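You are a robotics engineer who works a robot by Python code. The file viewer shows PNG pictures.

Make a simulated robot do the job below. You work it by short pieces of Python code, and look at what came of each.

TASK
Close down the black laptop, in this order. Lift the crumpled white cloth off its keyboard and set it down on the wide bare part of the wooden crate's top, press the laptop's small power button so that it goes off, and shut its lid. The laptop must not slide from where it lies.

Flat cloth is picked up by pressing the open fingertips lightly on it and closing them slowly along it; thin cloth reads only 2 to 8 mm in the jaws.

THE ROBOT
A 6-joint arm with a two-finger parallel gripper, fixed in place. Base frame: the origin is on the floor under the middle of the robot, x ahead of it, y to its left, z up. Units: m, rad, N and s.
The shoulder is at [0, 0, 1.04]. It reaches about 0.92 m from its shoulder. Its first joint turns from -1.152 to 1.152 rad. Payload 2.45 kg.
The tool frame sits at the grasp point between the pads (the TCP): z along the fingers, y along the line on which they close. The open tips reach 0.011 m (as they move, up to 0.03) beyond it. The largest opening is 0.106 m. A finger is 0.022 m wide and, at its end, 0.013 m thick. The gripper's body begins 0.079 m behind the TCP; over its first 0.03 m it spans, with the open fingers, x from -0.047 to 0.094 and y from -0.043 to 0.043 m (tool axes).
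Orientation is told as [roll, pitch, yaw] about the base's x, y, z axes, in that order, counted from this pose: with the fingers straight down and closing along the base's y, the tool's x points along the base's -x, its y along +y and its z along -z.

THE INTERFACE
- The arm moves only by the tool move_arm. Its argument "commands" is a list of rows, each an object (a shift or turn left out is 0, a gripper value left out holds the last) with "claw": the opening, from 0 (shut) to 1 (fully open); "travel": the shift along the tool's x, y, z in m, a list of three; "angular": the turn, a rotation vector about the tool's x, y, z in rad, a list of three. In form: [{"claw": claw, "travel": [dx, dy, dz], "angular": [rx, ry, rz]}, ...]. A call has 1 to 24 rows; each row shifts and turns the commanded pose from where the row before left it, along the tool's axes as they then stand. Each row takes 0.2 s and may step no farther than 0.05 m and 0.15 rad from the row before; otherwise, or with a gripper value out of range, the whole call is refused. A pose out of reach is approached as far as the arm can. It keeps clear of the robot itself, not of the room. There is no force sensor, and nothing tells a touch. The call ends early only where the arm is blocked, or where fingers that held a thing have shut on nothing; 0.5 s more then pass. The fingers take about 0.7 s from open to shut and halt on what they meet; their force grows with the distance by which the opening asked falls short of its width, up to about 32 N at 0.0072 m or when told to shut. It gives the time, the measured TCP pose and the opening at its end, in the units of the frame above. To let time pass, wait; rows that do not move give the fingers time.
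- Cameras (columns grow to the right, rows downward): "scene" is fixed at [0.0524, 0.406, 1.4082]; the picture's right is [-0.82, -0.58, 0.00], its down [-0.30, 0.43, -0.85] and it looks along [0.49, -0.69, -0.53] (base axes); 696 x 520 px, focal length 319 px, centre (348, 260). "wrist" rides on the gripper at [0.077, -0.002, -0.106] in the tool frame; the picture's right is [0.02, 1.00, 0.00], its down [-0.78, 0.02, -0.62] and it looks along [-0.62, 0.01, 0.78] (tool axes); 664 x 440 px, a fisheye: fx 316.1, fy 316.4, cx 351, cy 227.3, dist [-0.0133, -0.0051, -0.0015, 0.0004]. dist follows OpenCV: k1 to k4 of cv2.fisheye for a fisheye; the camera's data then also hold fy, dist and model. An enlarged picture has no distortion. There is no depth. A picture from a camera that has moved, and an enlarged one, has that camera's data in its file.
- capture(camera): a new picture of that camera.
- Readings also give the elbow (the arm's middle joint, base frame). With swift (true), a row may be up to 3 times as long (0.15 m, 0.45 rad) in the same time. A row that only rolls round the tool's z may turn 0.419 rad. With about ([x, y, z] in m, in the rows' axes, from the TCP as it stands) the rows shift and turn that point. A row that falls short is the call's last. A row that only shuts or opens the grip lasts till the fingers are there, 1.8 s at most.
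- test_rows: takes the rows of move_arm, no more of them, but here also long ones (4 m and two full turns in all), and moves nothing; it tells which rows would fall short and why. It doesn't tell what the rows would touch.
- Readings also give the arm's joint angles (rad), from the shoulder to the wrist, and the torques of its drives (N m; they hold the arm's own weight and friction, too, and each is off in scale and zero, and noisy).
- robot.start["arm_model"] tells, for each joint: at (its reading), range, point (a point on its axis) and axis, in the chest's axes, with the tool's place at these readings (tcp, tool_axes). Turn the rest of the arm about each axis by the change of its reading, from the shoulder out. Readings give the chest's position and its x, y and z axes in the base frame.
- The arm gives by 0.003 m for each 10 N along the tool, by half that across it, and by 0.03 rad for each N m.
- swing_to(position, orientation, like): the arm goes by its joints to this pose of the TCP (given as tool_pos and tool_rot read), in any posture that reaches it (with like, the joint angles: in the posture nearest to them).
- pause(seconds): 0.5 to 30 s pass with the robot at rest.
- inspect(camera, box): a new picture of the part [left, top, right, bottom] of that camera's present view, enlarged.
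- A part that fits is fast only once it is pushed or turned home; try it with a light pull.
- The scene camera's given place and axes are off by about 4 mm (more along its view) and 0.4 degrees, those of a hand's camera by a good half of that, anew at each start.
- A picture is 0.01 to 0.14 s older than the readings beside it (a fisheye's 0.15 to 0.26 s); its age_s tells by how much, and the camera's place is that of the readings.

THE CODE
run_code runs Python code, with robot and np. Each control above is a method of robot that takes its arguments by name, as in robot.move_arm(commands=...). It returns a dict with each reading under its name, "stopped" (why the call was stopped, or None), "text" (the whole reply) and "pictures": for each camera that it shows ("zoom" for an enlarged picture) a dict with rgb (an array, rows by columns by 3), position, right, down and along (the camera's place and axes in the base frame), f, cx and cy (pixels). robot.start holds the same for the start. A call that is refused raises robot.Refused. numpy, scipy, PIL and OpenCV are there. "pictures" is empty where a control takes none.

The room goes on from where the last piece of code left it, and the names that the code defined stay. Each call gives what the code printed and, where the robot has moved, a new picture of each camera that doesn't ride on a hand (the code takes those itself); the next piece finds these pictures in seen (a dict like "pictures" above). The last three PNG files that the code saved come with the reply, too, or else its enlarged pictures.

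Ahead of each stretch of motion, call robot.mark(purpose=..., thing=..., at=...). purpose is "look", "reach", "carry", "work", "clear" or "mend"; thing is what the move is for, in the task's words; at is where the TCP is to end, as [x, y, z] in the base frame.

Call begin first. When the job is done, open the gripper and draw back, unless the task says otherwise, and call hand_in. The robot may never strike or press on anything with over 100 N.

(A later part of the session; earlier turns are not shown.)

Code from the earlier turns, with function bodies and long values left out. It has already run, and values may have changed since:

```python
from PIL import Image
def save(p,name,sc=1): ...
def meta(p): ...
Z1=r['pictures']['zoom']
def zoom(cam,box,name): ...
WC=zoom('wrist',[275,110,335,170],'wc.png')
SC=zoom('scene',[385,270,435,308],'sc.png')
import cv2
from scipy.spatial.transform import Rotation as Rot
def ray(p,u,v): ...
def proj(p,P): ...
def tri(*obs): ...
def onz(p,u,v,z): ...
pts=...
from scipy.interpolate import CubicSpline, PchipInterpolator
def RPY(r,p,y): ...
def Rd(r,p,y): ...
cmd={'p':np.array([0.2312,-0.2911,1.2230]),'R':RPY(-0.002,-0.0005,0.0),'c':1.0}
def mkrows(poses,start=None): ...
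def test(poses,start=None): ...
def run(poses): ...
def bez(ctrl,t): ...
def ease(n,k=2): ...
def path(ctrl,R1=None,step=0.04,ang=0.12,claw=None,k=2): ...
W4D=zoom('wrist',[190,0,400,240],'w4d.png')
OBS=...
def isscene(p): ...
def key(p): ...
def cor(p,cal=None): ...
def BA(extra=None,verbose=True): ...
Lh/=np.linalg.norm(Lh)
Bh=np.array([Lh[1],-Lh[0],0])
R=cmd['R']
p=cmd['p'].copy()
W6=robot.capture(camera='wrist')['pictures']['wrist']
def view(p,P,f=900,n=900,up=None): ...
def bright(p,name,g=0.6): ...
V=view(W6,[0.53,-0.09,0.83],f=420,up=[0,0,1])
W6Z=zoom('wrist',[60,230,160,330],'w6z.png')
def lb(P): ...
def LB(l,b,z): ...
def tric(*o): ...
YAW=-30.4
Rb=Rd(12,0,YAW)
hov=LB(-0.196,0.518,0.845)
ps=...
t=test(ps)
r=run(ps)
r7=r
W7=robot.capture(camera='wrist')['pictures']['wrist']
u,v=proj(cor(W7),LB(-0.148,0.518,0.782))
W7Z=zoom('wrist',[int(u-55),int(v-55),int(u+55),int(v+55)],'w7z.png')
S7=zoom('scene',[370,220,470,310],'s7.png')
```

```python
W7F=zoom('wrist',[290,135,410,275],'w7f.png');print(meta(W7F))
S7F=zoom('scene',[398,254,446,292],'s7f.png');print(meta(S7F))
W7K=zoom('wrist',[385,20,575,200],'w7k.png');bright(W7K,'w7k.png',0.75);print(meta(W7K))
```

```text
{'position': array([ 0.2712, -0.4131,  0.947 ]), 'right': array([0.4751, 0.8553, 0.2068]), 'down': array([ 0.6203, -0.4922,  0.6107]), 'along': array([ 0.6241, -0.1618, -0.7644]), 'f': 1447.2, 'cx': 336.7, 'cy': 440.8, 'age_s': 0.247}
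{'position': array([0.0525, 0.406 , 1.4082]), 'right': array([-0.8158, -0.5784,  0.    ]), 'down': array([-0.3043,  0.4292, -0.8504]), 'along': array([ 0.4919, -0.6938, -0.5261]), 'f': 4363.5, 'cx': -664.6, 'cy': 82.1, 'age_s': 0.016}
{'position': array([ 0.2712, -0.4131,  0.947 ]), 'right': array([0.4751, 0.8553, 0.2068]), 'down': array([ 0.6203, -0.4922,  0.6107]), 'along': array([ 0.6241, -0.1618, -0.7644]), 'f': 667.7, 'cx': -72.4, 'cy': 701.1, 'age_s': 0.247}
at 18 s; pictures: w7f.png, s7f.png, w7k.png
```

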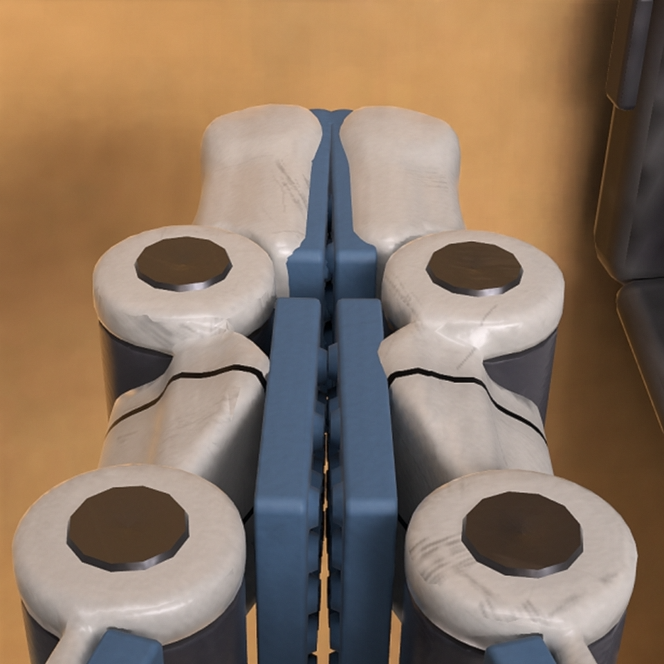

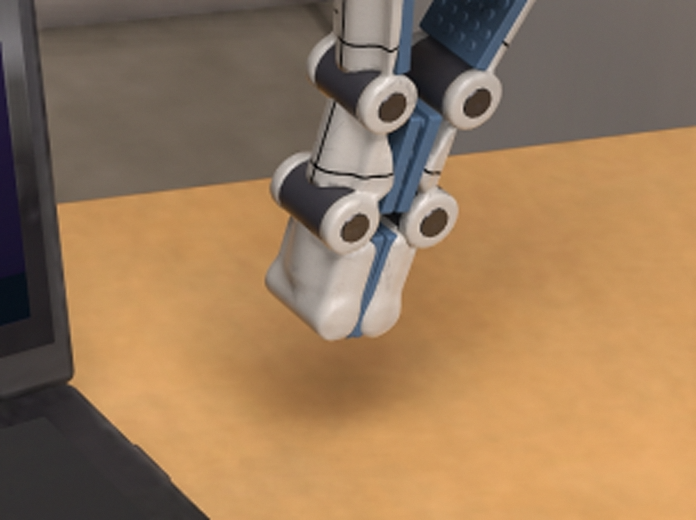

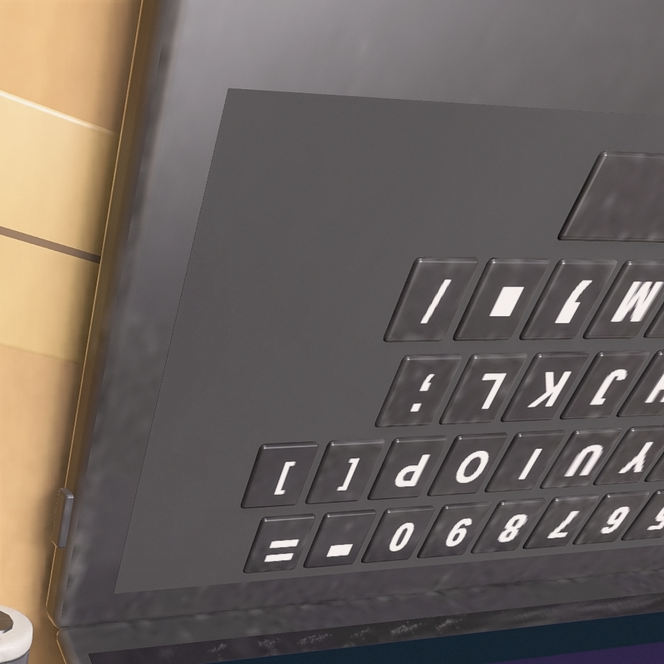

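```python
OBS['k=']+=[(W7K,281,551),(S7,164,403)];OBS['k]']+=[(W7K,283,478),(S7,196,421)];OBS['k9']+=[(W7K,457,532),(S7,74,422)];OBS['k6']+=[(W7K,608,515)]
OBS['k1']+=[(W6Z,380,254)]
OBS['well']=[(W7Z,421,546),(WC,311,428),(SC,210,198)]
OBS['well2']=[(W7K,229,88),(WC,538,9),(W4D,47,474)]
OBS['tape']+=[(W7,109/1.5,34/1.5),(S7,673,421)]
OBS['boxfar']+=[(W7,160/1.5,401/1.5),(S7,515,249)]
OBS['win_br']+=[(W7,804/1.5,378/1.5)];OBS['win_tr']+=[(W7,893/1.5,652/1.5)];OBS['win_bl']+=[(W7,978/1.5,333/1.5)]
OBS['pinL']=[(W7F,474,264),(S7F,353,228)];OBS['pinR']=[(W7F,183,260),(S7F,433,222)]
OBS['pinL2']=[(W7F,522,528),(S7F,391,106)];OBS['pinR2']=[(W7F,127,522),(S7F,477,103)]
OBS['ftip']=[(W7F,331,110),(S7F,357,335)]
T7=np.array(r7['tool_pos']);R7=RPY(*r7['tool_rot'])
tl=lambda P:R7.T@(P-T7)
def extra(cal,X): return np.array([tl(X['ftip'])[1]/0.001,(tl(X['ftip'])[0]-0.0105)/0.001,(tl(X['pinL'])[1]+tl(X['pinR'])[1])/0.002])
X=BA(extra)
for n in ('pinL','pinR','pinL2','pinR2','ftip'): print(n,tl(X[n]),lb(X[n]))
for n in ('well','well2','tape','boxfar','padL','padR','k1','k='): print(n,lb(X[n]))
for n,o in dict(btn_front=((WC,299,279),(SC,334,258),(W7Z,308,311)),btn_back=((WC,270,334),(SC,302,226),(W7Z,288,433))).items():
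    Y,e=tric(*o);print(n,lb(Y),e)
def onplane(p,u,v,P0,n):
    o,d=ray(cor(p),u,v);return o+d*((P0-o)@n)/(d@n)
for u,v in ((331,110),(380,106),(420,110),(445,121),(456,135),(460,155),(458,190),(462,228),(565,290),(201,150),(215,118),(250,106),(290,104)):
    print((u,v),tl(onplane(W7F,u,v,T7+R7[:,0]*0.0095,R7[:,0])))
```

```text
s [-0.0013 -0.0001 -0.0042 -0.0002  0.0017  0.009 ] w [ 0.     -0.0008  0.0037 -0.0046  0.0001  0.003 ] sd w [0.0009 0.0015 0.0023 0.002  0.0021 0.0021] cost 95.20709842295298
crate [0.5646 0.2245 0.6247] [0.002 0.002 0.003] [0.2, 2.3, 0.4, 1.2, 1.5]
gap [0.6765 0.1128 0.6251] [0.0024 0.0018 0.003 ] [0.5, 1.3, 1.0, 1.7]
gap2 [ 0.791  -0.0032  0.6248] [0.0029 0.0018 0.0031] [1.4, 1.2, 1.2]
tape [ 0.1864 -0.5038  0.7705] [0.0012 0.0012 0.0027] [0.7, 0.8, 1.0, 0.5, 0.7, 0.8]
boxfar [ 0.3234 -0.6303  0.7706] [0.0013 0.002  0.0028] [0.7, 0.6, 1.0, 1.1, 0.4, 0.7]
padL [ 0.3341 -0.1099  0.7896] [0.0011 0.001  0.0024] [1.3, 0.6, 2.5, 0.9, 0.4, 0.8]
padR [ 0.2833 -0.1944  0.7898] [0.0011 0.001  0.0024] [1.3, 0.5, 0.6, 0.2, 0.2]
k= [ 0.4196 -0.3339  0.7899] [0.001  0.0009 0.0024] [0.3, 1.2, 0.8, 2.1, 0.1, 0.2]
k] [ 0.3964 -0.3295  0.7898] [0.001  0.0009 0.0024] [1.1, 0.7, 0.9, 1.9, 1.8, 0.7, 1.5]
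k6 [ 0.482  -0.2277  0.7887] [0.0013 0.001  0.0025] [1.7, 2.6, 1.7, 5.4]
kZ [ 0.4688 -0.1272  0.7899] [0.0012 0.0011 0.0024] [2.1, 1.3, 0.4]
k1 [ 0.5336 -0.1375  0.7912] [0.0013 0.0013 0.0025] [1.0, 2.5, 0.7]
k9 [ 0.45   -0.2801  0.7897] [0.0011 0.0009 0.0024] [1.8, 1.2, 1.4, 0.1, 0.5, 0.5, 13.4]
win_br [ 0.4553 -0.347   0.8426] [0.0012 0.001  0.0025] [1.0, 0.3, 0.1, 0.5]
win_bl [ 0.5588 -0.1736  0.8426] [0.0015 0.0011 0.0025] [0.5, 0.5, 0.2, 0.7]
win_tl [ 0.595  -0.1948  0.966 ] [0.0017 0.0014 0.0026] [0.3, 0.3]
win_tr [ 0.4925 -0.3679  0.9659] [0.0017 0.001  0.0026] [0.8, 1.1, 0.5]
bolt1 [0.1621 0.0475 0.0206] [0.0025 0.0037 0.0142] [1.4, 0.4, 0.5, 0.3]
well [ 0.4025 -0.3823  0.7883] [0.0011 0.0008 0.0024] [0.3, 1.3, 0.9]
well2 [ 0.3091 -0.3259  0.7874] [0.0011 0.0009 0.0024] [0.5, 5.1, 1.1]
pinL [ 0.345  -0.4153  0.8467] [0.0011 0.0008 0.0024] [0.0, 0.3]
pinR [ 0.3331 -0.4356  0.8416] [0.0011 0.0008 0.0025] [0.0, 0.1]
pinL2 [ 0.342  -0.4207  0.8785] [0.0011 0.0008 0.0024] [0.1, 0.6]
pinR2 [ 0.3295 -0.4426  0.8726] [0.0011 0.0009 0.0025] [0.1, 1.3]
ftip [ 0.3429 -0.4202  0.8151] [0.0009 0.0008 0.0026] [0.4, 4.1]
pinL [0.0114 0.0116 0.0007] [-0.1858  0.5069  0.8467]
pinR [ 0.0112 -0.0125  0.0008] [-0.2093  0.5068  0.8416]
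pinL2 [ 0.0113  0.0121 -0.0316] [-0.192   0.507   0.8785]
pinR2 [ 0.0108 -0.0138 -0.0311] [-0.2172  0.5073  0.8726]
ftip [ 0.0105 -0.0002  0.0306] [-0.1911  0.5076  0.8151]
well [-0.1284  0.54    0.7883]
well2 [-0.1266  0.4309  0.7874]
tape [-0.342   0.4142  0.7705]
boxfar [-0.3826  0.5963  0.7706]
padL [0.0728 0.3441 0.7896]
padR [-0.0258  0.3426  0.7898]
k1 [0.1492 0.5305 0.7912]
k= [-0.078   0.5305  0.7899]
btn_front [-0.1454  0.5114  0.7842] [0.0005, 0.0004, 0.0002]
btn_back [-0.1456  0.5259  0.7842] [0.0002, 0.0001, 0.0001]
(331, 110) [ 0.0095 -0.0001  0.0326]
(380, 106) [0.0095 0.0048 0.0337]
(420, 110) [0.0095 0.0089 0.0329]
(445, 121) [0.0095 0.0112 0.0306]
(456, 135) [0.0095 0.0121 0.0276]
(460, 155) [0.0095 0.0122 0.0234]
(458, 190) [0.0095 0.0115 0.0166]
(462, 228) [0.0095 0.0114 0.0097]
(565, 290) [ 0.0095  0.0193 -0.0001]
(201, 150) [ 0.0095 -0.0126  0.0235]
(215, 118) [ 0.0095 -0.0117  0.0303]
(250, 106) [ 0.0095 -0.0083  0.0331]
(290, 104) [ 0.0095 -0.0043  0.0337]
at 18 s; pictures: none, as the robot has not moved
```

```python
pre=LB(-0.171,0.5185,0.8062)
robot.mark(purpose='reach',thing="laptop's power button",at=pre.tolist())
ps=path([LB(-0.192,0.5185,0.8062),pre],step=0.015,k=2)
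r=run(ps);r8=r;print(lb(np.array(r['tool_pos'])))
BOX=[315,120,425,230]
W8Z=zoom('wrist',BOX,'w8z.png');bright(W8Z,'w8z.png',0.75);print(meta(W8Z))
W8K=zoom('wrist',[350,20,560,220],'w8k.png');bright(W8K,'w8k.png',0.75)
S8=zoom('scene',[385,262,440,304],'s8.png')
```

```text
time_s: 19.6
tool_pos: [0.3619, -0.4078, 0.8056]
tool_rot: [0.208, 0.003, -0.533]
grip_width: 0.0001
joint angles: [0.922, 0.939, 0.0, 2.325, 0.19, 1.651, -0.382]
joint torques: [-0.95, -18.77, -0.68, -5.0, 0.36, 0.14, 0.16]
elbow: [0.1532, -0.2014, 1.2207]
joints allow a turn about the tool's z of: [3.316, -2.618]
chest position: [-0.0005, 0.001, 1.0399]
chest axes: [[1.0, 0.0, 0.0], [0.0, 1.0, 0.0], [0.0, 0.0, 1.0]]
stopped None cmd [ 0.3624 -0.4083  0.8062] err [-0.0005  0.0005 -0.0006] rot err [ 0.0003  0.0033 -0.0024]
[-0.1708  0.5178  0.8056]
{'position': array([ 0.2843, -0.3877,  0.9096]), 'right': array([0.4765, 0.8548, 0.2059]), 'down': array([ 0.6197, -0.4926,  0.6111]), 'along': array([ 0.6237, -0.1636, -0.7644]), 'f': 1799.3, 'cx': 215.3, 'cy': 648.6, 'age_s': 0.221}
at 20 s; pictures: scene, w8z.png, w8k.png, s8.png
```

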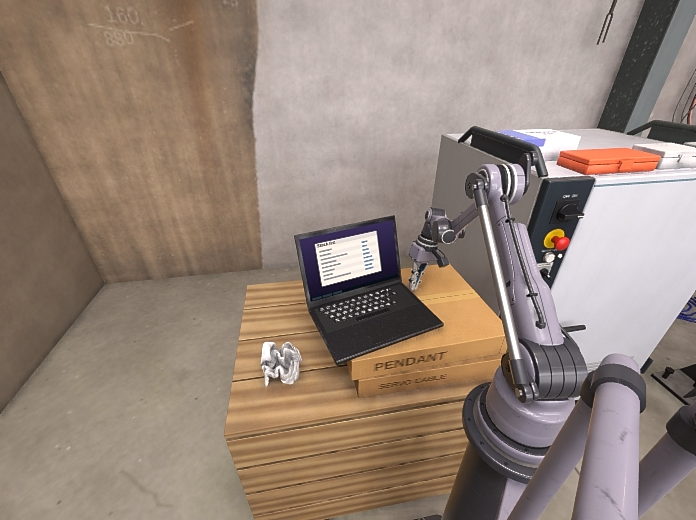

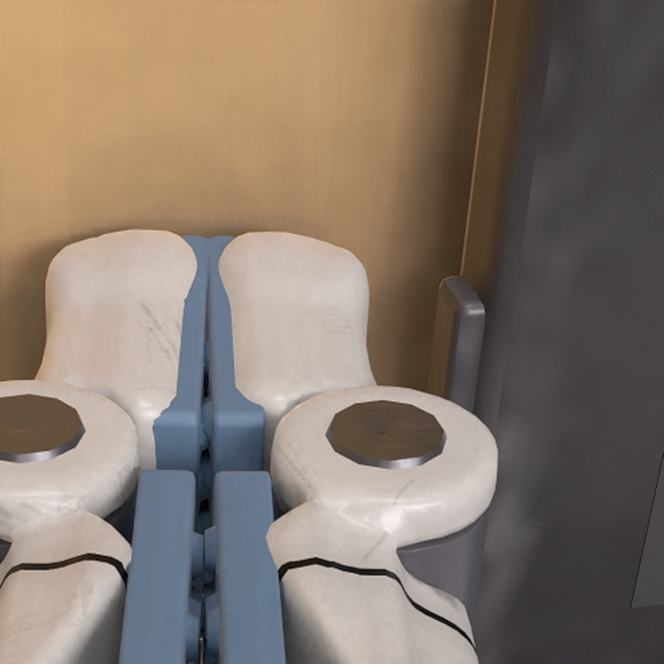

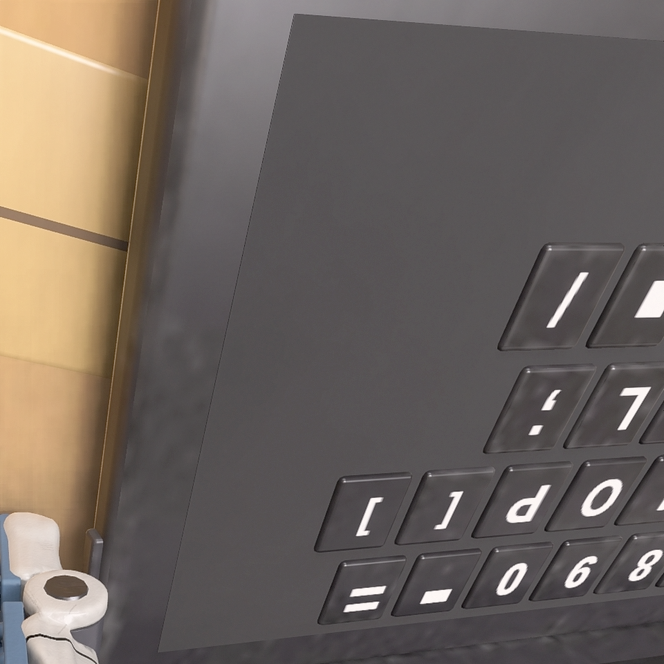

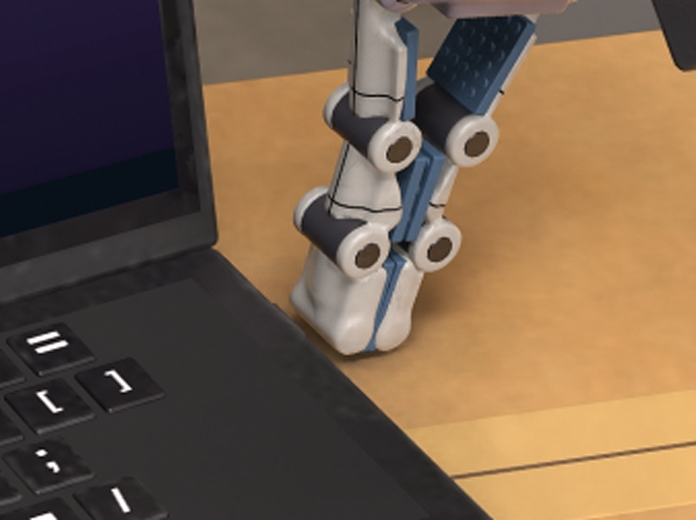

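```python
T8=np.array(r8['tool_pos']);R8=RPY(*r8['tool_rot'])
Y,e=tric((WC,299,279),(SC,334,258),(W7Z,308,311),(W8Z,463,309));print('btn top front',lb(Y),e,R8.T@(Y-T8))
Y2,e=tric((W7Z,308,311),(W8Z,463,309));print('wrist only',lb(Y2),e)
print('btn bottom front',lb(onplane(W8Z,442,281,Y,Bh)),lb(onplane(W7Z,287,293,Y,Bh)))
print('btn inner top',lb(onplane(W8Z,486,310,Y,Bh)))
print('tip',*[lb(x) if i==0 else x for i,x in enumerate(tric((W8Z,209,238),(S8,371,349)))])
print('pin',*[lb(x) if i==0 else x for i,x in enumerate(tric((W8Z,386,429),(S8,367,257)))])
for u,v in ((345,247),(362,263),(368,285),(368,320),(372,370)): print(lb(onplane(W8Z,u,v,T8+R8[:,0]*0.009,R8[:,0])))
print('well',lb(tric((W8K,159,652),(W7Z,421,546),(S8,195,279))[0]))
```

```text
btn top front [-0.1451  0.511   0.7845] [0.0003, 0.0004, 0.0007, 0.0008] [0.0068 0.0207 0.026 ]
wrist only [-0.1411  0.5156  0.775 ] [0.0002, 0.0002]
btn bottom front [-0.1443  0.511   0.7785] [-0.1465  0.511   0.7802]
btn inner top [-0.1424  0.511   0.784 ]
tip [-0.1636  0.5065  0.7766] [0.0, 0.0]
pin [-0.1582  0.5058  0.8084] [0.0002, 0.0002]
[-0.1519  0.5088  0.7755]
[-0.1513  0.5088  0.7785]
[-0.1519  0.5088  0.7822]
[-0.1535  0.5088  0.7878]
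[-0.1552  0.5088  0.7952]
well [-0.1282  0.5389  0.7895]
at 20 s; pictures: none, as the robot has not moved
```

```python
KB=[340,280,400,325]
KREF=zoom('scene',KB,'kref.png')
def lapshift():
    p=robot.inspect(camera='scene',box=KB)['pictures']['zoom']
    a=np.float32(KREF['rgb'].mean(2))[150:400,250:620];b=np.float32(p['rgb'].mean(2))[150:400,250:620]
    (dx,dy),q=cv2.phaseCorrelate(a,b,cv2.createHanningWindow(a.shape[::-1],cv2.CV_32F))
    return np.round(np.array([dx,dy])*1.0/p['f']*1000,2),round(q,2)
def screen():
    p=robot.capture(camera='scene')['pictures']['scene'];return float(p['rgb'][245:270,335:362].mean())
print(lapshift(),screen())
tg=LB(-0.1634,0.5215,0.8062)
robot.mark(purpose='work',thing="laptop's power button",at=tg.tolist())
ps=[(LB(l,b,0.8062),Rb) for l,b in ((-0.169,0.520),(-0.1665,0.5215),(-0.165,0.5215),(-0.164,0.5215),(-0.1634,0.5215))]
r=run(ps);print(lb(np.array(r['tool_pos'])))
print(lapshift(),screen())
W9Z=zoom('wrist',BOX,'w9z.png');bright(W9Z,'w9z.png',0.75)
S9=zoom('scene',[385,262,440,304],'s9.png')
```

```text
(array([ 0.14, -0.  ]), 0.97) 237.53283950617285
time_s: 20.9
tool_pos: [0.3694, -0.4031, 0.804]
tool_rot: [0.209, 0.003, -0.533]
grip_width: 0.0001
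joint angles: [0.908, 0.942, 0.0, 2.323, 0.192, 1.648, -0.37]
joint torques: [-1.01, -18.42, -0.72, -5.23, 0.35, 0.14, 0.15]
elbow: [0.1556, -0.1997, 1.2218]
joints allow a turn about the tool's z of: [3.316, -2.618]
chest position: [-0.0005, 0.001, 1.0399]
chest axes: [[1.0, 0.0, 0.0], [0.0, 1.0, 0.0], [0.0, 0.0, 1.0]]
stopped None cmd [ 0.3689 -0.4032  0.8062] err [ 0.0005  0.0001 -0.0022] rot err [ 0.0011  0.0028 -0.0024]
[-0.163   0.5219  0.804 ]
(array([ 0.08, -0.  ]), 0.98) 237.46962962962962
at 21 s; pictures: scene, kref.png, w9z.png, s9.png
```

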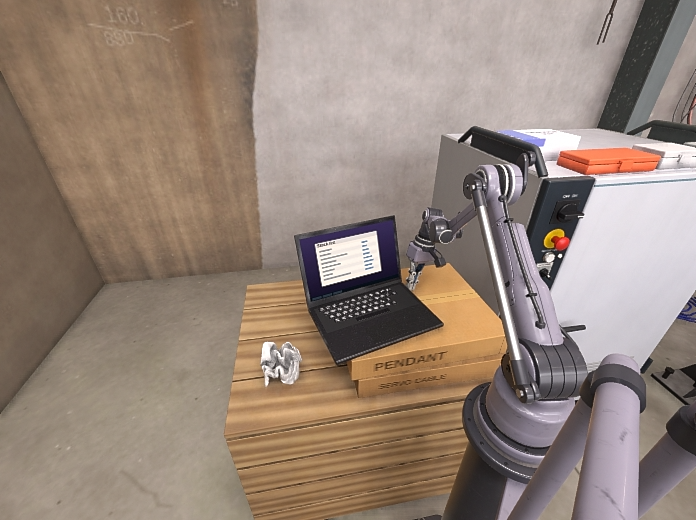

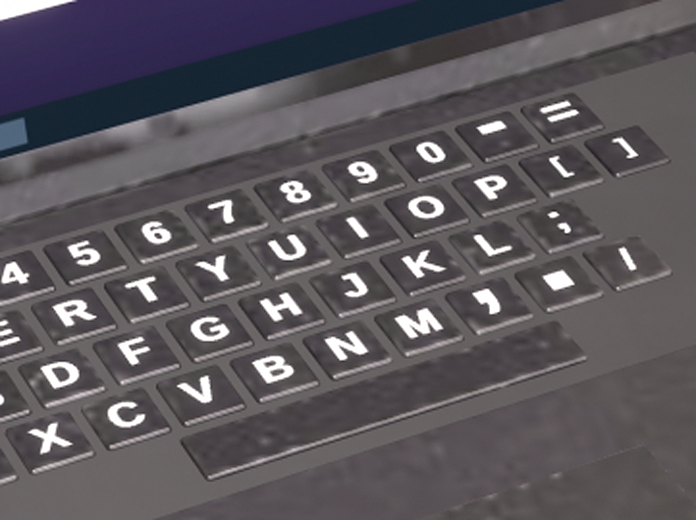

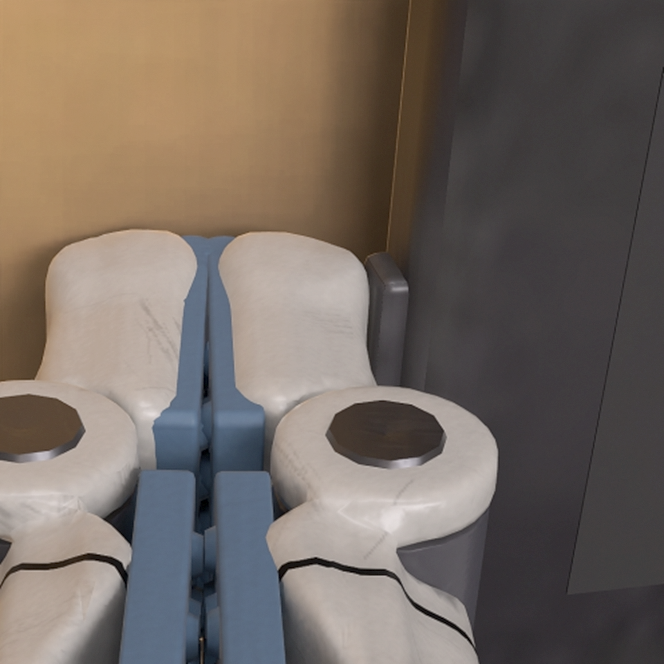

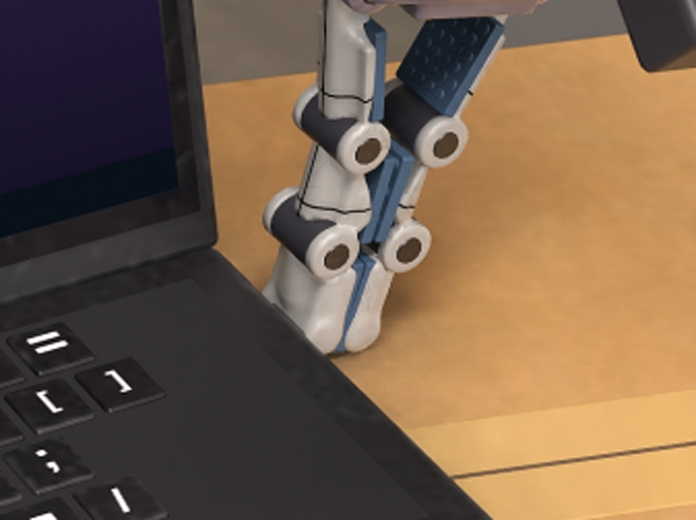

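```python
def push(dl,dz=0,n=2):
    p0=cmd['p'].copy();d=LB(dl,0,dz)
    robot.mark(purpose='work',thing="laptop's power button",at=(p0+d).tolist())
    r=run([(p0+d*(i+1)/n,Rb) for i in range(n)]);print(lb(np.array(r['tool_pos'])))
    print('shift',lapshift(),'screen',screen())
    Z=zoom('wrist',BOX,'w9z.png');bright(Z,'w9z.png',0.75)
    return r,Z
r,W10Z=push(0.0018,0.0006)
```

```text
time_s: 21.5
tool_pos: [0.3684, -0.4025, 0.806]
tool_rot: [0.208, 0.003, -0.533]
grip_width: 0.0001
joint angles: [0.908, 0.939, 0.0, 2.323, 0.192, 1.648, -0.368]
joint torques: [-1.31, -18.58, -0.64, -5.12, 0.5, 0.13, 0.16]
elbow: [0.1553, -0.1962, 1.2235]
joints allow a turn about the tool's z of: [3.316, -2.618]
chest position: [-0.0005, 0.001, 1.0399]
chest axes: [[1.0, 0.0, 0.0], [0.0, 1.0, 0.0], [0.0, 0.0, 1.0]]
stopped None cmd [ 0.3698 -0.4017  0.8068] err [-0.0014 -0.0008 -0.0008] rot err [ 0.0003  0.0033 -0.0024]
[-0.163   0.5207  0.806 ]
shift (array([ 0.06, -0.01]), 0.98) screen 71.8637037037037
at 22 s; pictures: scene, w9z.png
```

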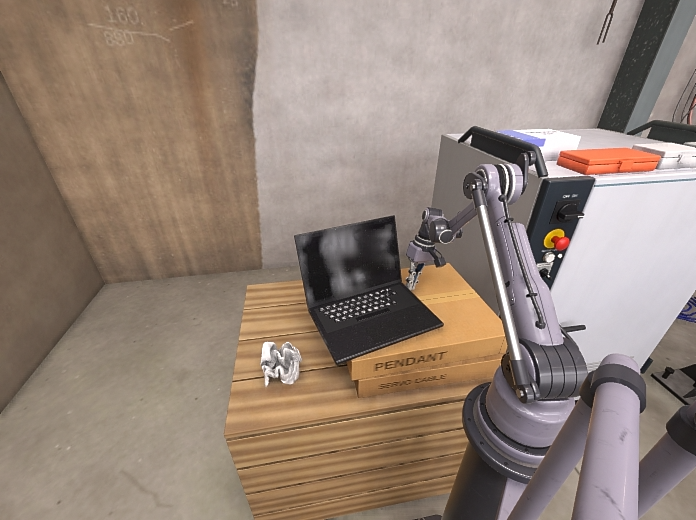

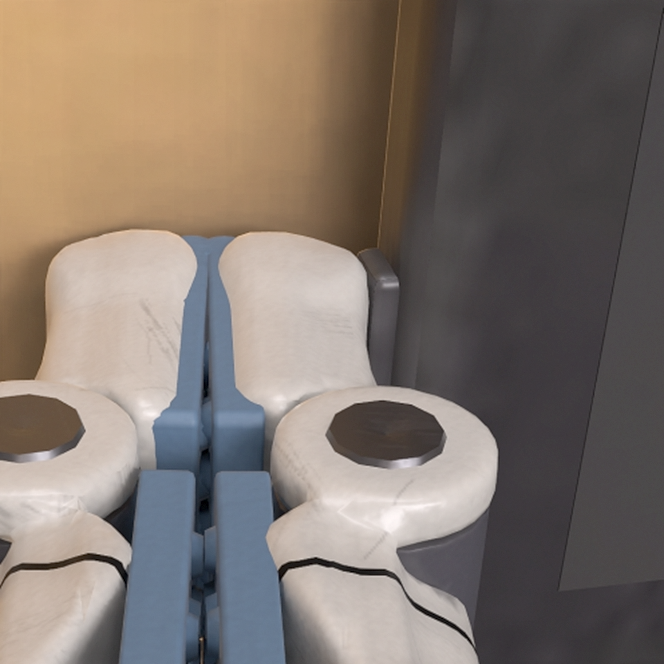

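```python
for k in ('front_right','front_left','back_right','back_left','lid_right','lid_left'):
    Y,e=tric(*pts[k]);print(k,lb(Y),e)
for n in ('win_br','win_bl','win_tr','win_tl'): print(n,lb(X[n]))
print('seam',lb(onz(cor(W7Z),320,626,0.7885)),lb(onz(cor(W7Z),660,594,0.7885)),'rear corner',lb(onplane(W7Z,258,590,LB(-0.1428,0,0),Lh)))
H=np.array([0.5505,0.789]);TH0=np.radians(109.2);LEN=0.223;THK=0.007
def lidclear(p,R,th=TH0):
    G=[[x,y,z] for x in(-.012,.012) for y in(-.02,.02) for z in np.linspace(-.079,.031,12)]+[[x,y,z] for x in np.linspace(-.055,.11,8) for y in(-.05,.05) for z in (-.079,-.11,-.15)]
    Q=np.array([lb(p+R@np.array(g)) for g in G])
    u=np.array([-np.cos(th),np.sin(th)]);n=np.array([np.sin(th),np.cos(th)])
    a=(Q[:,1:]-H)@u;t=(Q[:,1:]-H)@n
    f=lambda x,lo,hi:np.maximum(0,np.maximum(lo-x,x-hi))
    return np.sqrt(f(Q[:,0],-.144,.184)**2+f(a,0,LEN)**2+f(t,0,THK)**2).min()
def spline(way,R1,step=0.04,k=2,rfrom=0.05,rto=0.85):
    Wp=np.array([cmd['p']]+list(way));d=np.r_[0,np.cumsum(np.linalg.norm(np.diff(Wp,axis=0),axis=1))]
    cs=PchipInterpolator(d,Wp);rv=Rot.from_matrix(cmd['R'].T@R1).as_rotvec();n=2
    while np.diff(np.r_[0,ease(n,k)]).max()*d[-1]>step:n+=1
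    return [(cs(x*d[-1]),cmd['R']@Rot.from_rotvec(rv*np.clip((x-rfrom)/(rto-rfrom),0,1)).as_matrix()) for x in ease(n,k)]
Rl=Rd(0,-8,YAW)
ps=spline([LB(-0.173,0.5215,0.811),LB(-0.175,0.522,0.85),LB(-0.11,0.54,0.97),LB(-0.025,0.595,1.058),LB(0.005,0.643,1.056),LB(0.01,0.654,1.008)],Rl,step=0.036,k=3)
for q in ps: print(lb(q[0]),round(lidclear(*q),4))
t=test(ps)
```

```text
front_right [-0.1378  0.3306  0.7884] [0.001, 0.001]
front_left [0.1849 0.3356 0.7855] [0.0018, 0.0018]
back_right [-0.1429  0.5499  0.787 ] [0.0003, 0.0003]
back_left [0.1832 0.5551 0.785 ] [0.0011, 0.0011]
lid_right [-0.1431  0.6223  0.9998] [0.0002, 0.0002]
lid_left [0.1835 0.6261 0.9992] [0.0005, 0.0005]
win_br [-0.0713  0.568   0.8426]
win_bl [0.1306 0.5703 0.8426]
win_tr [-0.0707  0.6107  0.9659]
win_tl [0.1304 0.6123 0.966 ]
seam [-0.1397  0.5498  0.7885] [-0.0937  0.5505  0.7885] rear corner [-0.1428  0.5518  0.7759]
[-0.1716  0.5215  0.8096] 0.011
[-0.1743  0.5218  0.8228] 0.0152
[-0.175   0.522   0.8523] 0.0255
[-0.1668  0.5237  0.8857] 0.0361
[-0.1486  0.5278  0.9179] 0.0422
[-0.1263  0.534   0.9482] 0.0442
[-0.1057  0.5418  0.9761] 0.0458
[-0.0828  0.5516  1.0067] 0.0465
[-0.0578  0.5648  1.0359] 0.0434
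[-0.0349  0.5829  1.0549] 0.0359
[-0.0155  0.6096  1.0578] 0.0288
[0.004  0.6413 1.0563] 0.0262
[0.0087 0.6499 1.0425] 0.0174
[0.0101 0.6533 1.0205] 0.0139
[0.01  0.654 1.008] 0.0132
every row is in reach
at 22 s; pictures: scene
```

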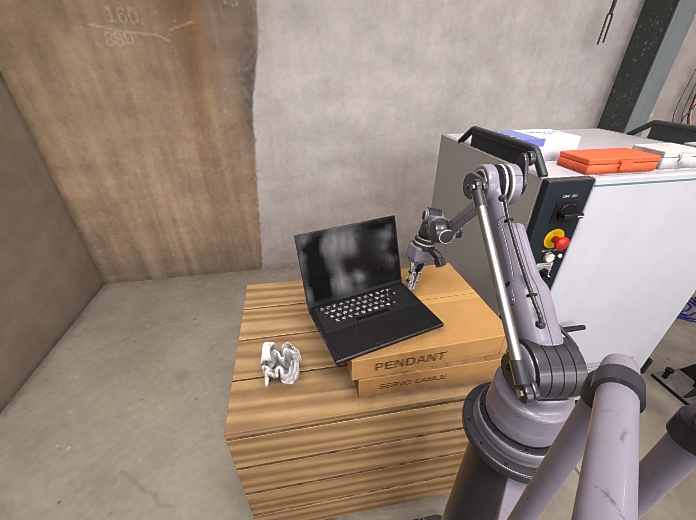

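```python
robot.mark(purpose='reach',thing="laptop's lid",at=ps[-1][0].tolist())
r=run([(LB(-0.1655,0.5215,0.8072),Rb)]+ps);r11=r;print(lb(np.array(r['tool_pos'])))
print('shift',lapshift(),'screen',screen())
W11=robot.capture(camera='wrist')['pictures']['wrist'];save(W11,'w11.png',1.5)
W11Z=zoom('wrist',[290,90,410,220],'w11z.png');bright(W11Z,'w11z.png',0.75)
S11=zoom('scene',[270,160,450,370],'s11.png')
```

```text
time_s: 25.2
tool_pos: [0.5705, -0.3206, 1.0079]
tool_rot: [0.003, -0.143, -0.533]
grip_width: 0.0001
joint angles: [0.511, 0.852, 0.0, 1.62, -0.002, 1.429, 0.023]
joint torques: [-0.9, -20.4, -0.75, -7.19, -0.11, -0.08, 0.13]
elbow: [0.2066, -0.1138, 1.247]
joints allow a turn about the tool's z of: [2.967, -2.967]
chest position: [-0.0005, 0.001, 1.0399]
chest axes: [[1.0, 0.0, 0.0], [0.0, 1.0, 0.0], [0.0, 0.0, 1.0]]
stopped None cmd [ 0.5705 -0.3199  1.008 ] err [-0.     -0.0007 -0.0001] rot err [ 0.0008 -0.0044 -0.002 ]
[0.0094 0.6543 1.0079]
shift (array([0.13, 0.01]), 0.97) screen 71.47160493827161
at 25 s; pictures: scene, w11.png, w11z.png, s11.png
```

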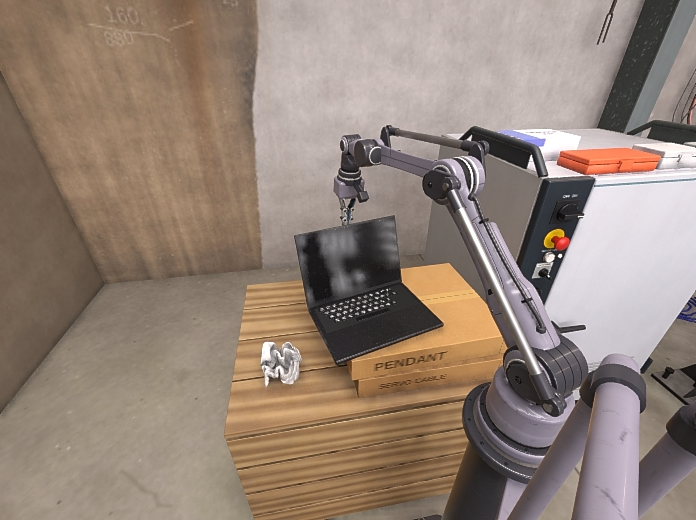

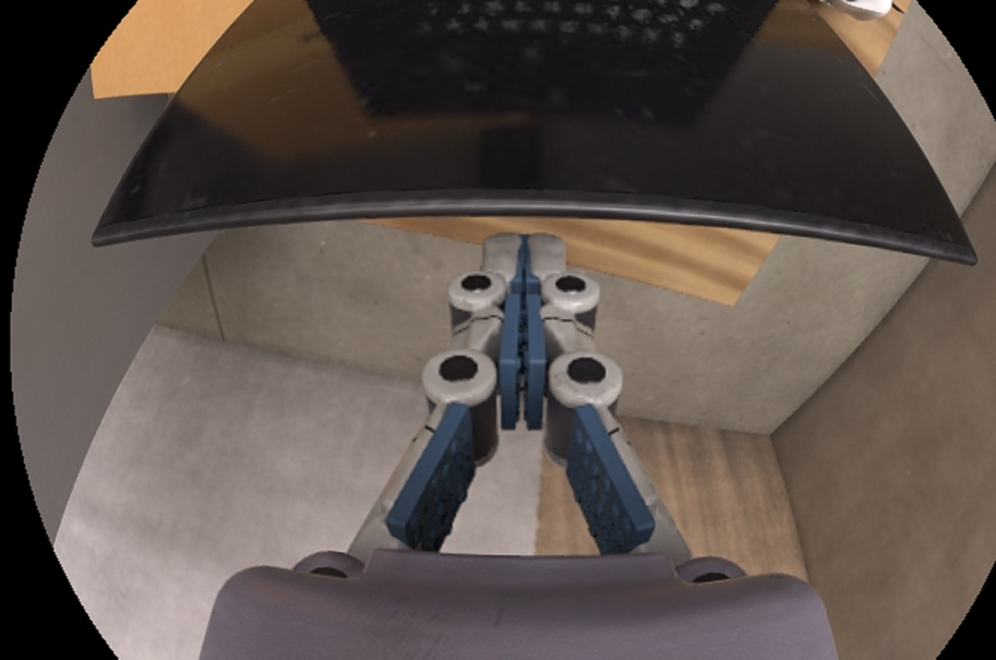

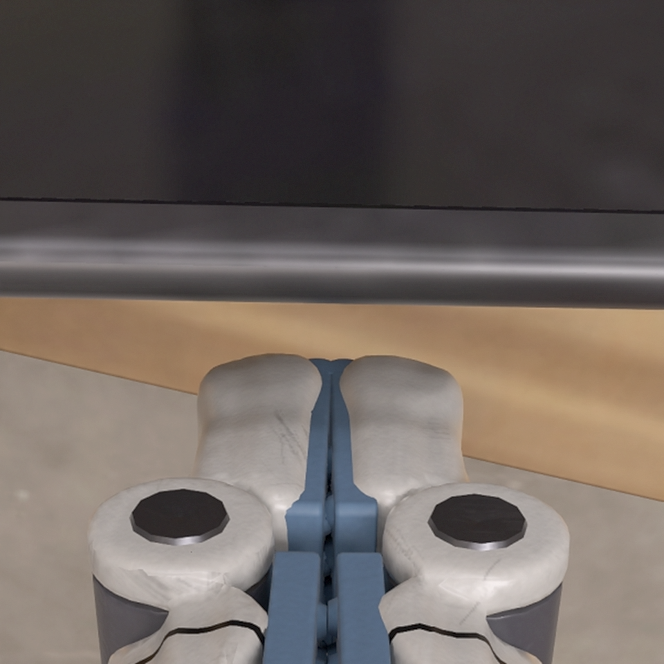

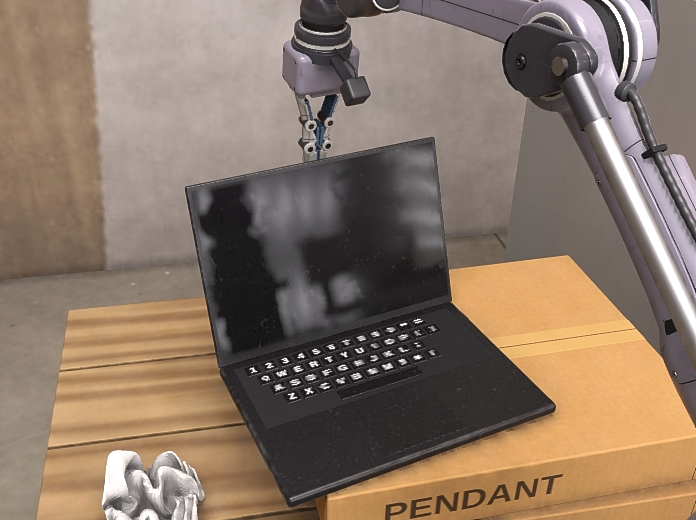

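```python
THK=0.006;H=np.array([0.551,0.789])
def lidpose(thd,extra_t=0):
    th=np.radians(thd);lam=np.interp(thd,[50,109],[0,8]);a=np.interp(thd,[0,45,90,109],[0.200,0.200,0.205,0.208])
    u=np.array([-np.cos(th),np.sin(th)]);n=np.array([np.sin(th),np.cos(th)])
    t=THK+extra_t+max(0,(LEN-0.003-a)*np.tan(np.radians(max(0,thd+lam-90))))
    K=H+a*u+t*n;R=Rd(0,-lam,-30.7)
    return (LB(0.01+0.012*(0.63-K[0]),K[0],K[1])-R@np.array([0.011,0,0.030]),R)
ps=[lidpose(109,0.011),lidpose(109,0.004)]+[lidpose(x) for x in (108.5,107,104.5,101,97,93,89,86,84.5)]
for q in ps: print(lb(q[0]))
robot.mark(purpose='work',thing="laptop's lid",at=lidpose(0)[0].tolist())
r=run(ps);print(lb(np.array(r['tool_pos'])))
print('shift',lapshift())
W12=robot.capture(camera='wrist')['pictures']['wrist'];save(W12,'w12.png',1.5)
Z12=zoom('scene',[270,200,470,380],'z12.png')
```

```text
[0.0098 0.6473 1.0094]
[0.0099 0.6407 1.0117]
[0.01   0.6351 1.0136]
[0.01   0.6297 1.0154]
[0.0101 0.6207 1.0181]
[0.0103 0.6079 1.0211]
[0.0105 0.593  1.0235]
[0.0106 0.5779 1.0247]
[0.0108 0.5627 1.0249]
[0.011  0.5514 1.0243]
[0.011  0.5459 1.0238]
time_s: 27.8
tool_pos: [0.4754, -0.2653, 1.0246]
tool_rot: [0.0, -0.084, -0.535]
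grip_width: 0.0001
joint angles: [0.51, 0.485, 0.0, 1.799, -0.002, 1.487, 0.026]
joint torques: [-0.75, -15.99, -0.75, -6.91, -0.42, 0.35, 0.14]
elbow: [0.1282, -0.0725, 1.3171]
joints allow a turn about the tool's z of: [2.967, -2.967]
chest position: [-0.0005, 0.001, 1.0399]
chest axes: [[1.0, 0.0, 0.0], [0.0, 1.0, 0.0], [0.0, 0.0, 1.0]]
stopped None cmd [ 0.4776 -0.2647  1.0238] err [-0.0022 -0.0006  0.0008] rot err [-0.0012 -0.002   0.0008]
[0.0094 0.5443 1.0246]
shift (array([0.05, 0.13]), 1.06)
at 28 s; pictures: scene, w12.png, z12.png
```

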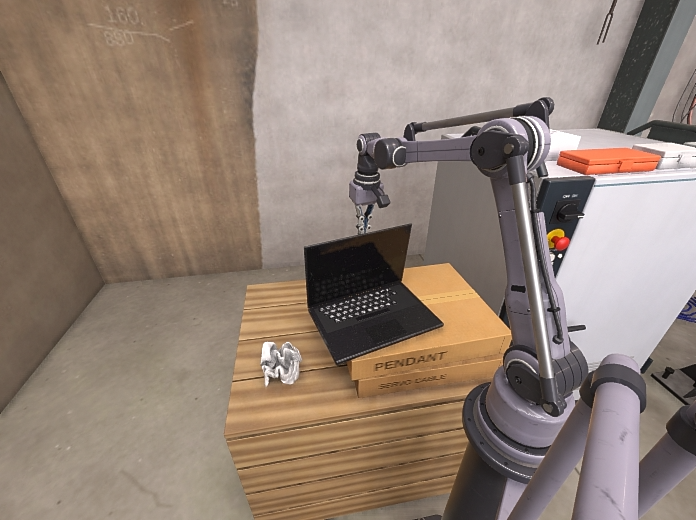

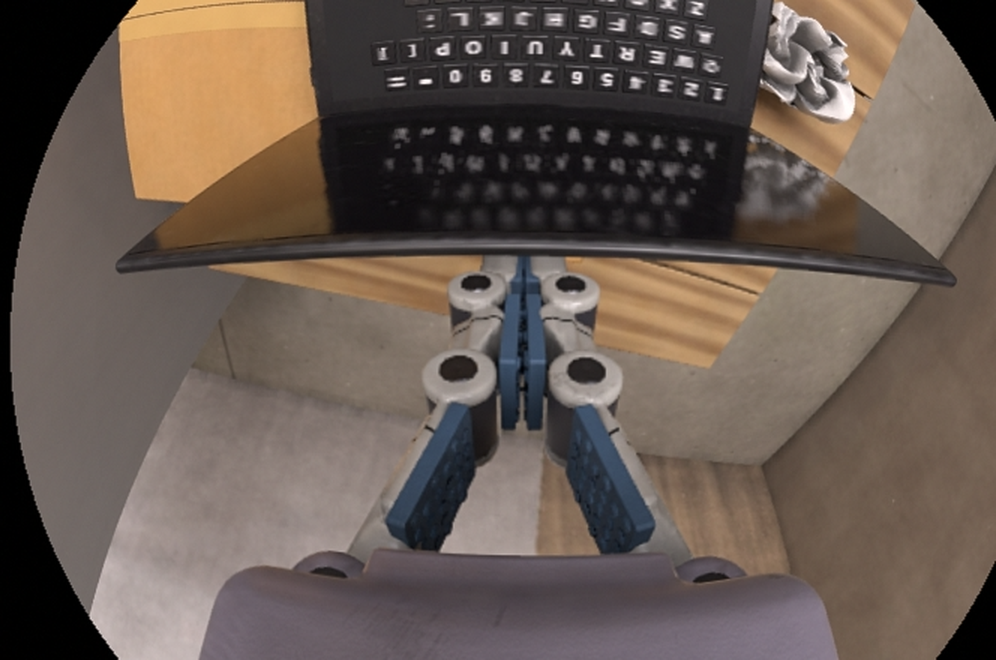

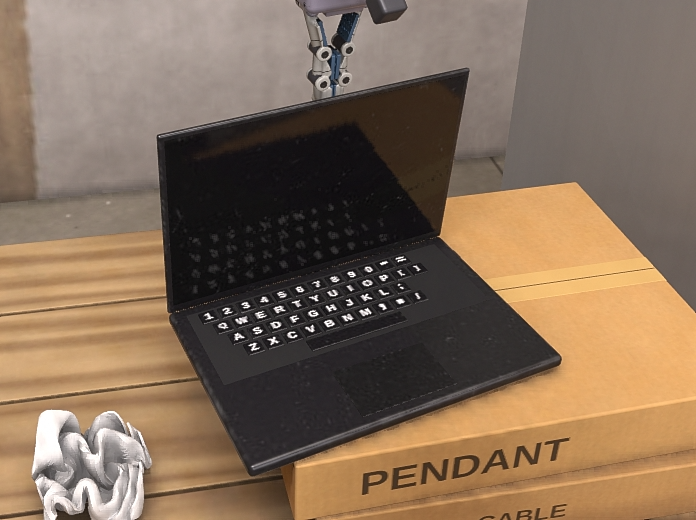

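```python
print(lb(tric((W12,117/1.5,268/1.5),(Z12,468,70))[0]),lb(tric((W12,956/1.5,281/1.5),(Z12,158,136))[0]))
ps=[lidpose(x) for x in (82,78,72,65,58,51,44,37,30,23.5,17.5,12.5,8.5,5.5,3.3,1.8,1.0)]
robot.mark(purpose='work',thing="laptop's lid",at=lidpose(0)[0].tolist())
r=run(ps);print(lb(np.array(r['tool_pos'])))
W13=robot.capture(camera='wrist')['pictures']['wrist'];save(W13,'w13.png',1.5)
Z13=zoom('scene',[270,200,470,380],'z13.png')
EB=[320,325,380,370]
E13=zoom('scene',EB,'e13.png');bright(E13,'e13.png',0.7)
```

```text
[-0.1425  0.5298  1.0097] [0.1845 0.5336 1.0085]
time_s: 31.6
tool_pos: [0.3208, -0.1718, 0.8287]
tool_rot: [-0.001, -0.004, -0.536]
grip_width: 0.0001
joint angles: [0.494, 0.476, 0.0, 2.716, 0.0, 1.567, 0.042]
joint torques: [-0.35, -10.57, -0.74, -3.05, -0.14, 0.09, 0.08]
elbow: [0.1241, -0.0678, 1.3157]
joints allow a turn about the tool's z of: [2.967, -2.967]
chest position: [-0.0005, 0.001, 1.0399]
chest axes: [[1.0, 0.0, 0.0], [0.0, 1.0, 0.0], [0.0, 0.0, 1.0]]
stopped None cmd [ 0.3198 -0.1705  0.8285] err [ 0.001  -0.0013  0.0002] rot err [-0.0029 -0.0029 -0.0002]
[0.0126 0.3637 0.8287]
at 32 s; pictures: scene, w13.png, z13.png, e13.png
```

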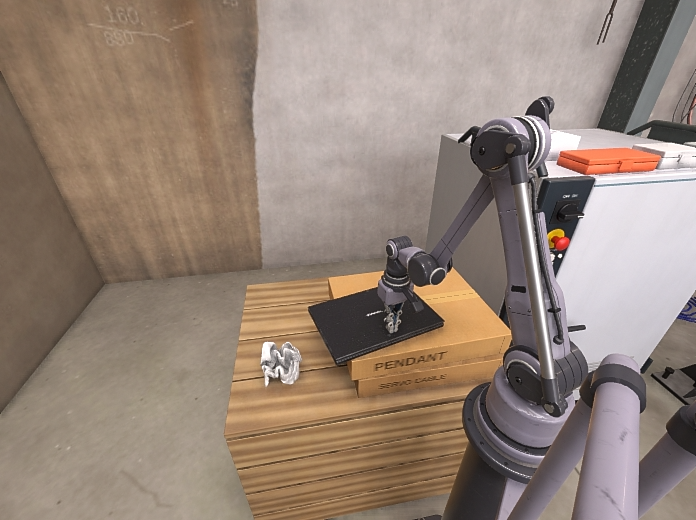

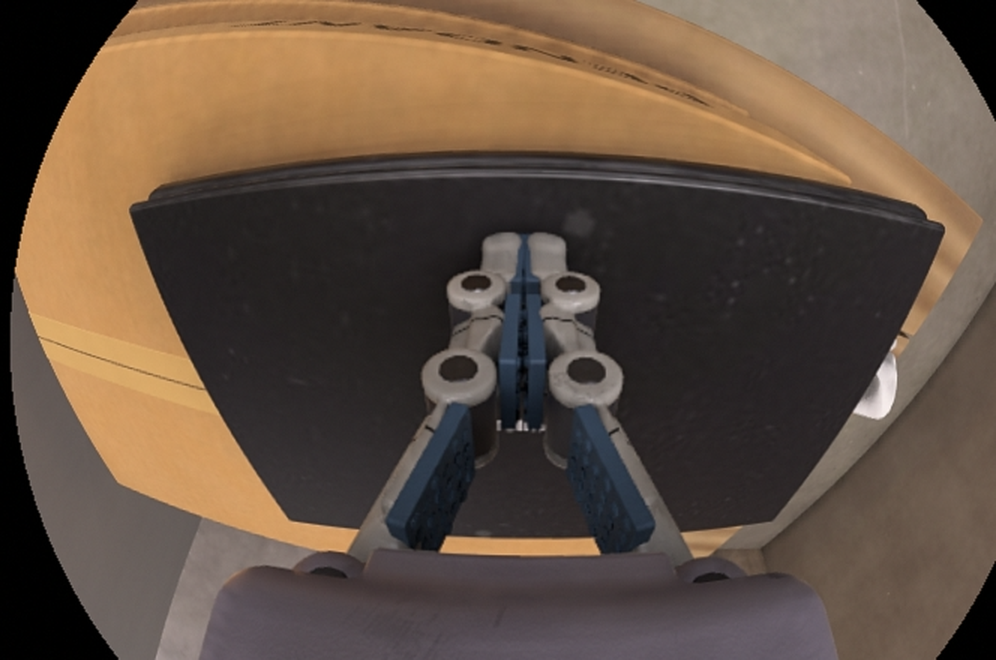

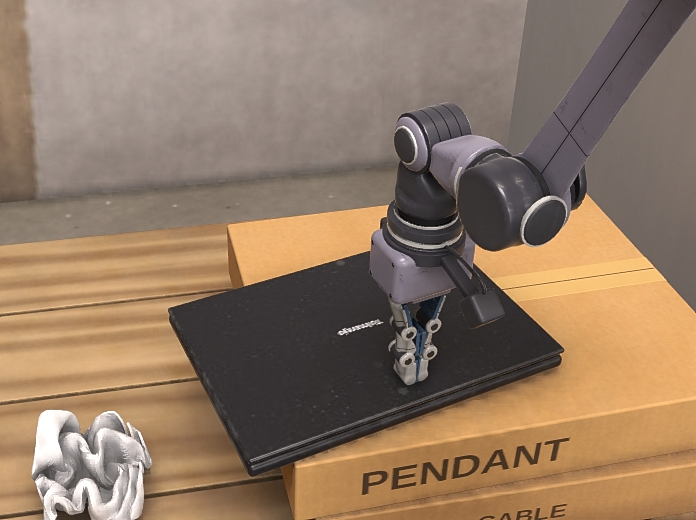

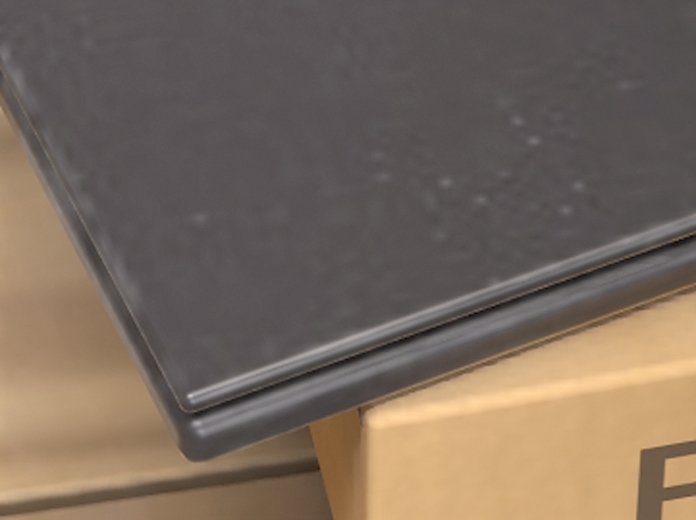

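```python
p=cmd['p'].copy();R=cmd['R']
robot.mark(purpose='work',thing="laptop's lid",at=(p-[0,0,0.0055]).tolist())
r=run([(p-[0,0,d],R) for d in (0.002,0.004,0.0055)]);print(lb(np.array(r['tool_pos'])))
E14=zoom('scene',EB,'e14.png');bright(E14,'e14.png',0.7)
W14=zoom('wrist',[290,80,410,190],'w14.png');bright(W14,'w14.png',0.7)
```

```text
time_s: 32.4
tool_pos: [0.3185, -0.1712, 0.8258]
tool_rot: [-0.001, -0.004, -0.536]
grip_width: 0.0001
joint angles: [0.494, 0.487, 0.0, 2.73, 0.0, 1.567, 0.042]
joint torques: [-0.84, -9.21, -0.7, -2.1, -0.02, -0.03, 0.13]
elbow: [0.1285, -0.0712, 1.3173]
joints allow a turn about the tool's z of: [2.967, -2.967]
chest position: [-0.0006, 0.001, 1.0399]
chest axes: [[1.0, 0.0, 0.0001], [0.0, 1.0, 0.0], [-0.0001, 0.0, 1.0]]
stopped None cmd [ 0.3198 -0.1705  0.823 ] err [-0.0013 -0.0007  0.0028] rot err [-0.0029 -0.0029 -0.0002]
[0.012  0.3614 0.8258]
at 33 s; pictures: scene, e14.png, w14.png
```

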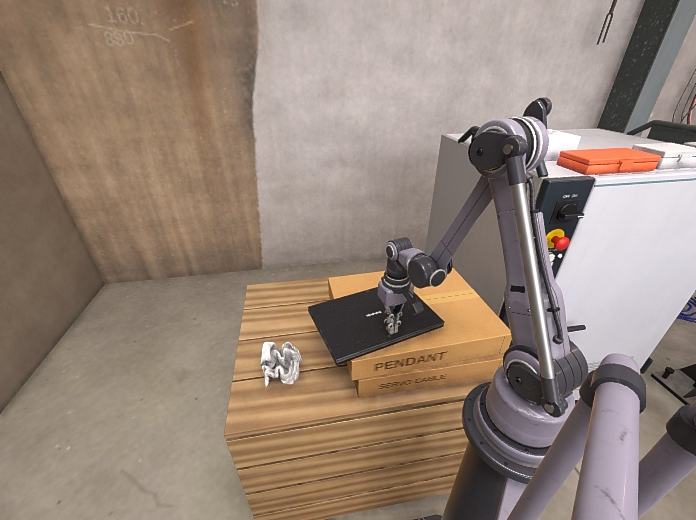

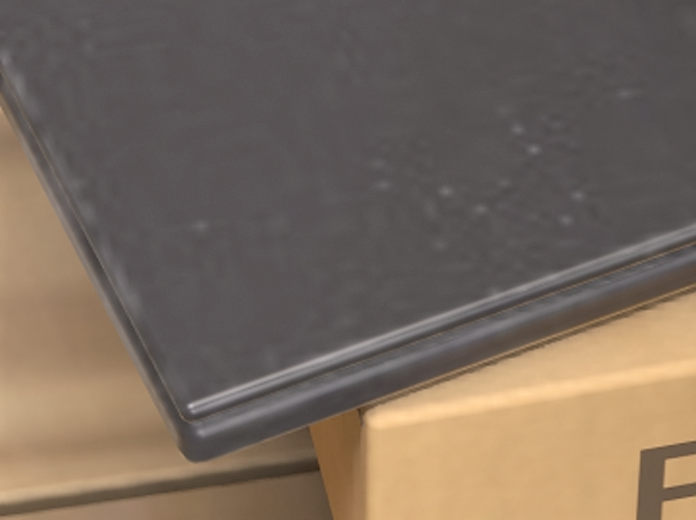

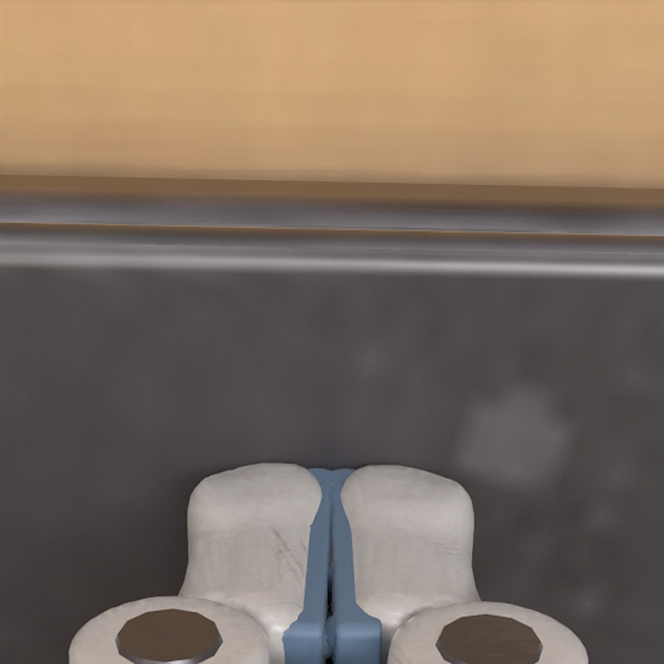

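```python
end=np.array([0.29,-0.20,1.04])
robot.mark(purpose='clear',thing="laptop's lid",at=end.tolist())
r=run(path([cmd['p']+[0,0,0.13],end],step=0.04,k=2,claw=lambda x:float(np.clip((x-0.15)/0.7,0,1))))
E15=zoom('scene',EB,'e15.png');bright(E15,'e15.png',0.7)
Z15=zoom('scene',[200,200,540,460],'z15.png')
a=Z1['rgb'].astype(float).mean(2);b=Z15['rgb'].astype(float).mean(2)
Image.fromarray(np.uint8(np.dstack([a,b,b]))).resize((1392,1040)).save('diff.png')
```

```text
time_s: 34.6
tool_pos: [0.2884, -0.201, 1.0408]
tool_rot: [0.001, 0.002, -0.535]
grip_width: 0.1057
joint angles: [0.607, -0.075, 0.0, 1.868, 0.002, 1.573, -0.072]
joint torques: [-1.13, -7.98, -0.72, -6.39, -0.23, 0.06, 0.16]
elbow: [-0.017, 0.0129, 1.3526]
joints allow a turn about the tool's z of: [2.967, -2.793]
chest position: [-0.0005, 0.001, 1.0399]
chest axes: [[1.0, 0.0, 0.0], [0.0, 1.0, 0.0], [0.0, 0.0, 1.0]]
stopped None cmd [ 0.29 -0.2   1.04] err [-0.0016 -0.001   0.0008] rot err [0.0019 0.0012 0.0008]
at 35 s; pictures: scene, e15.png, z15.png, diff.png
```

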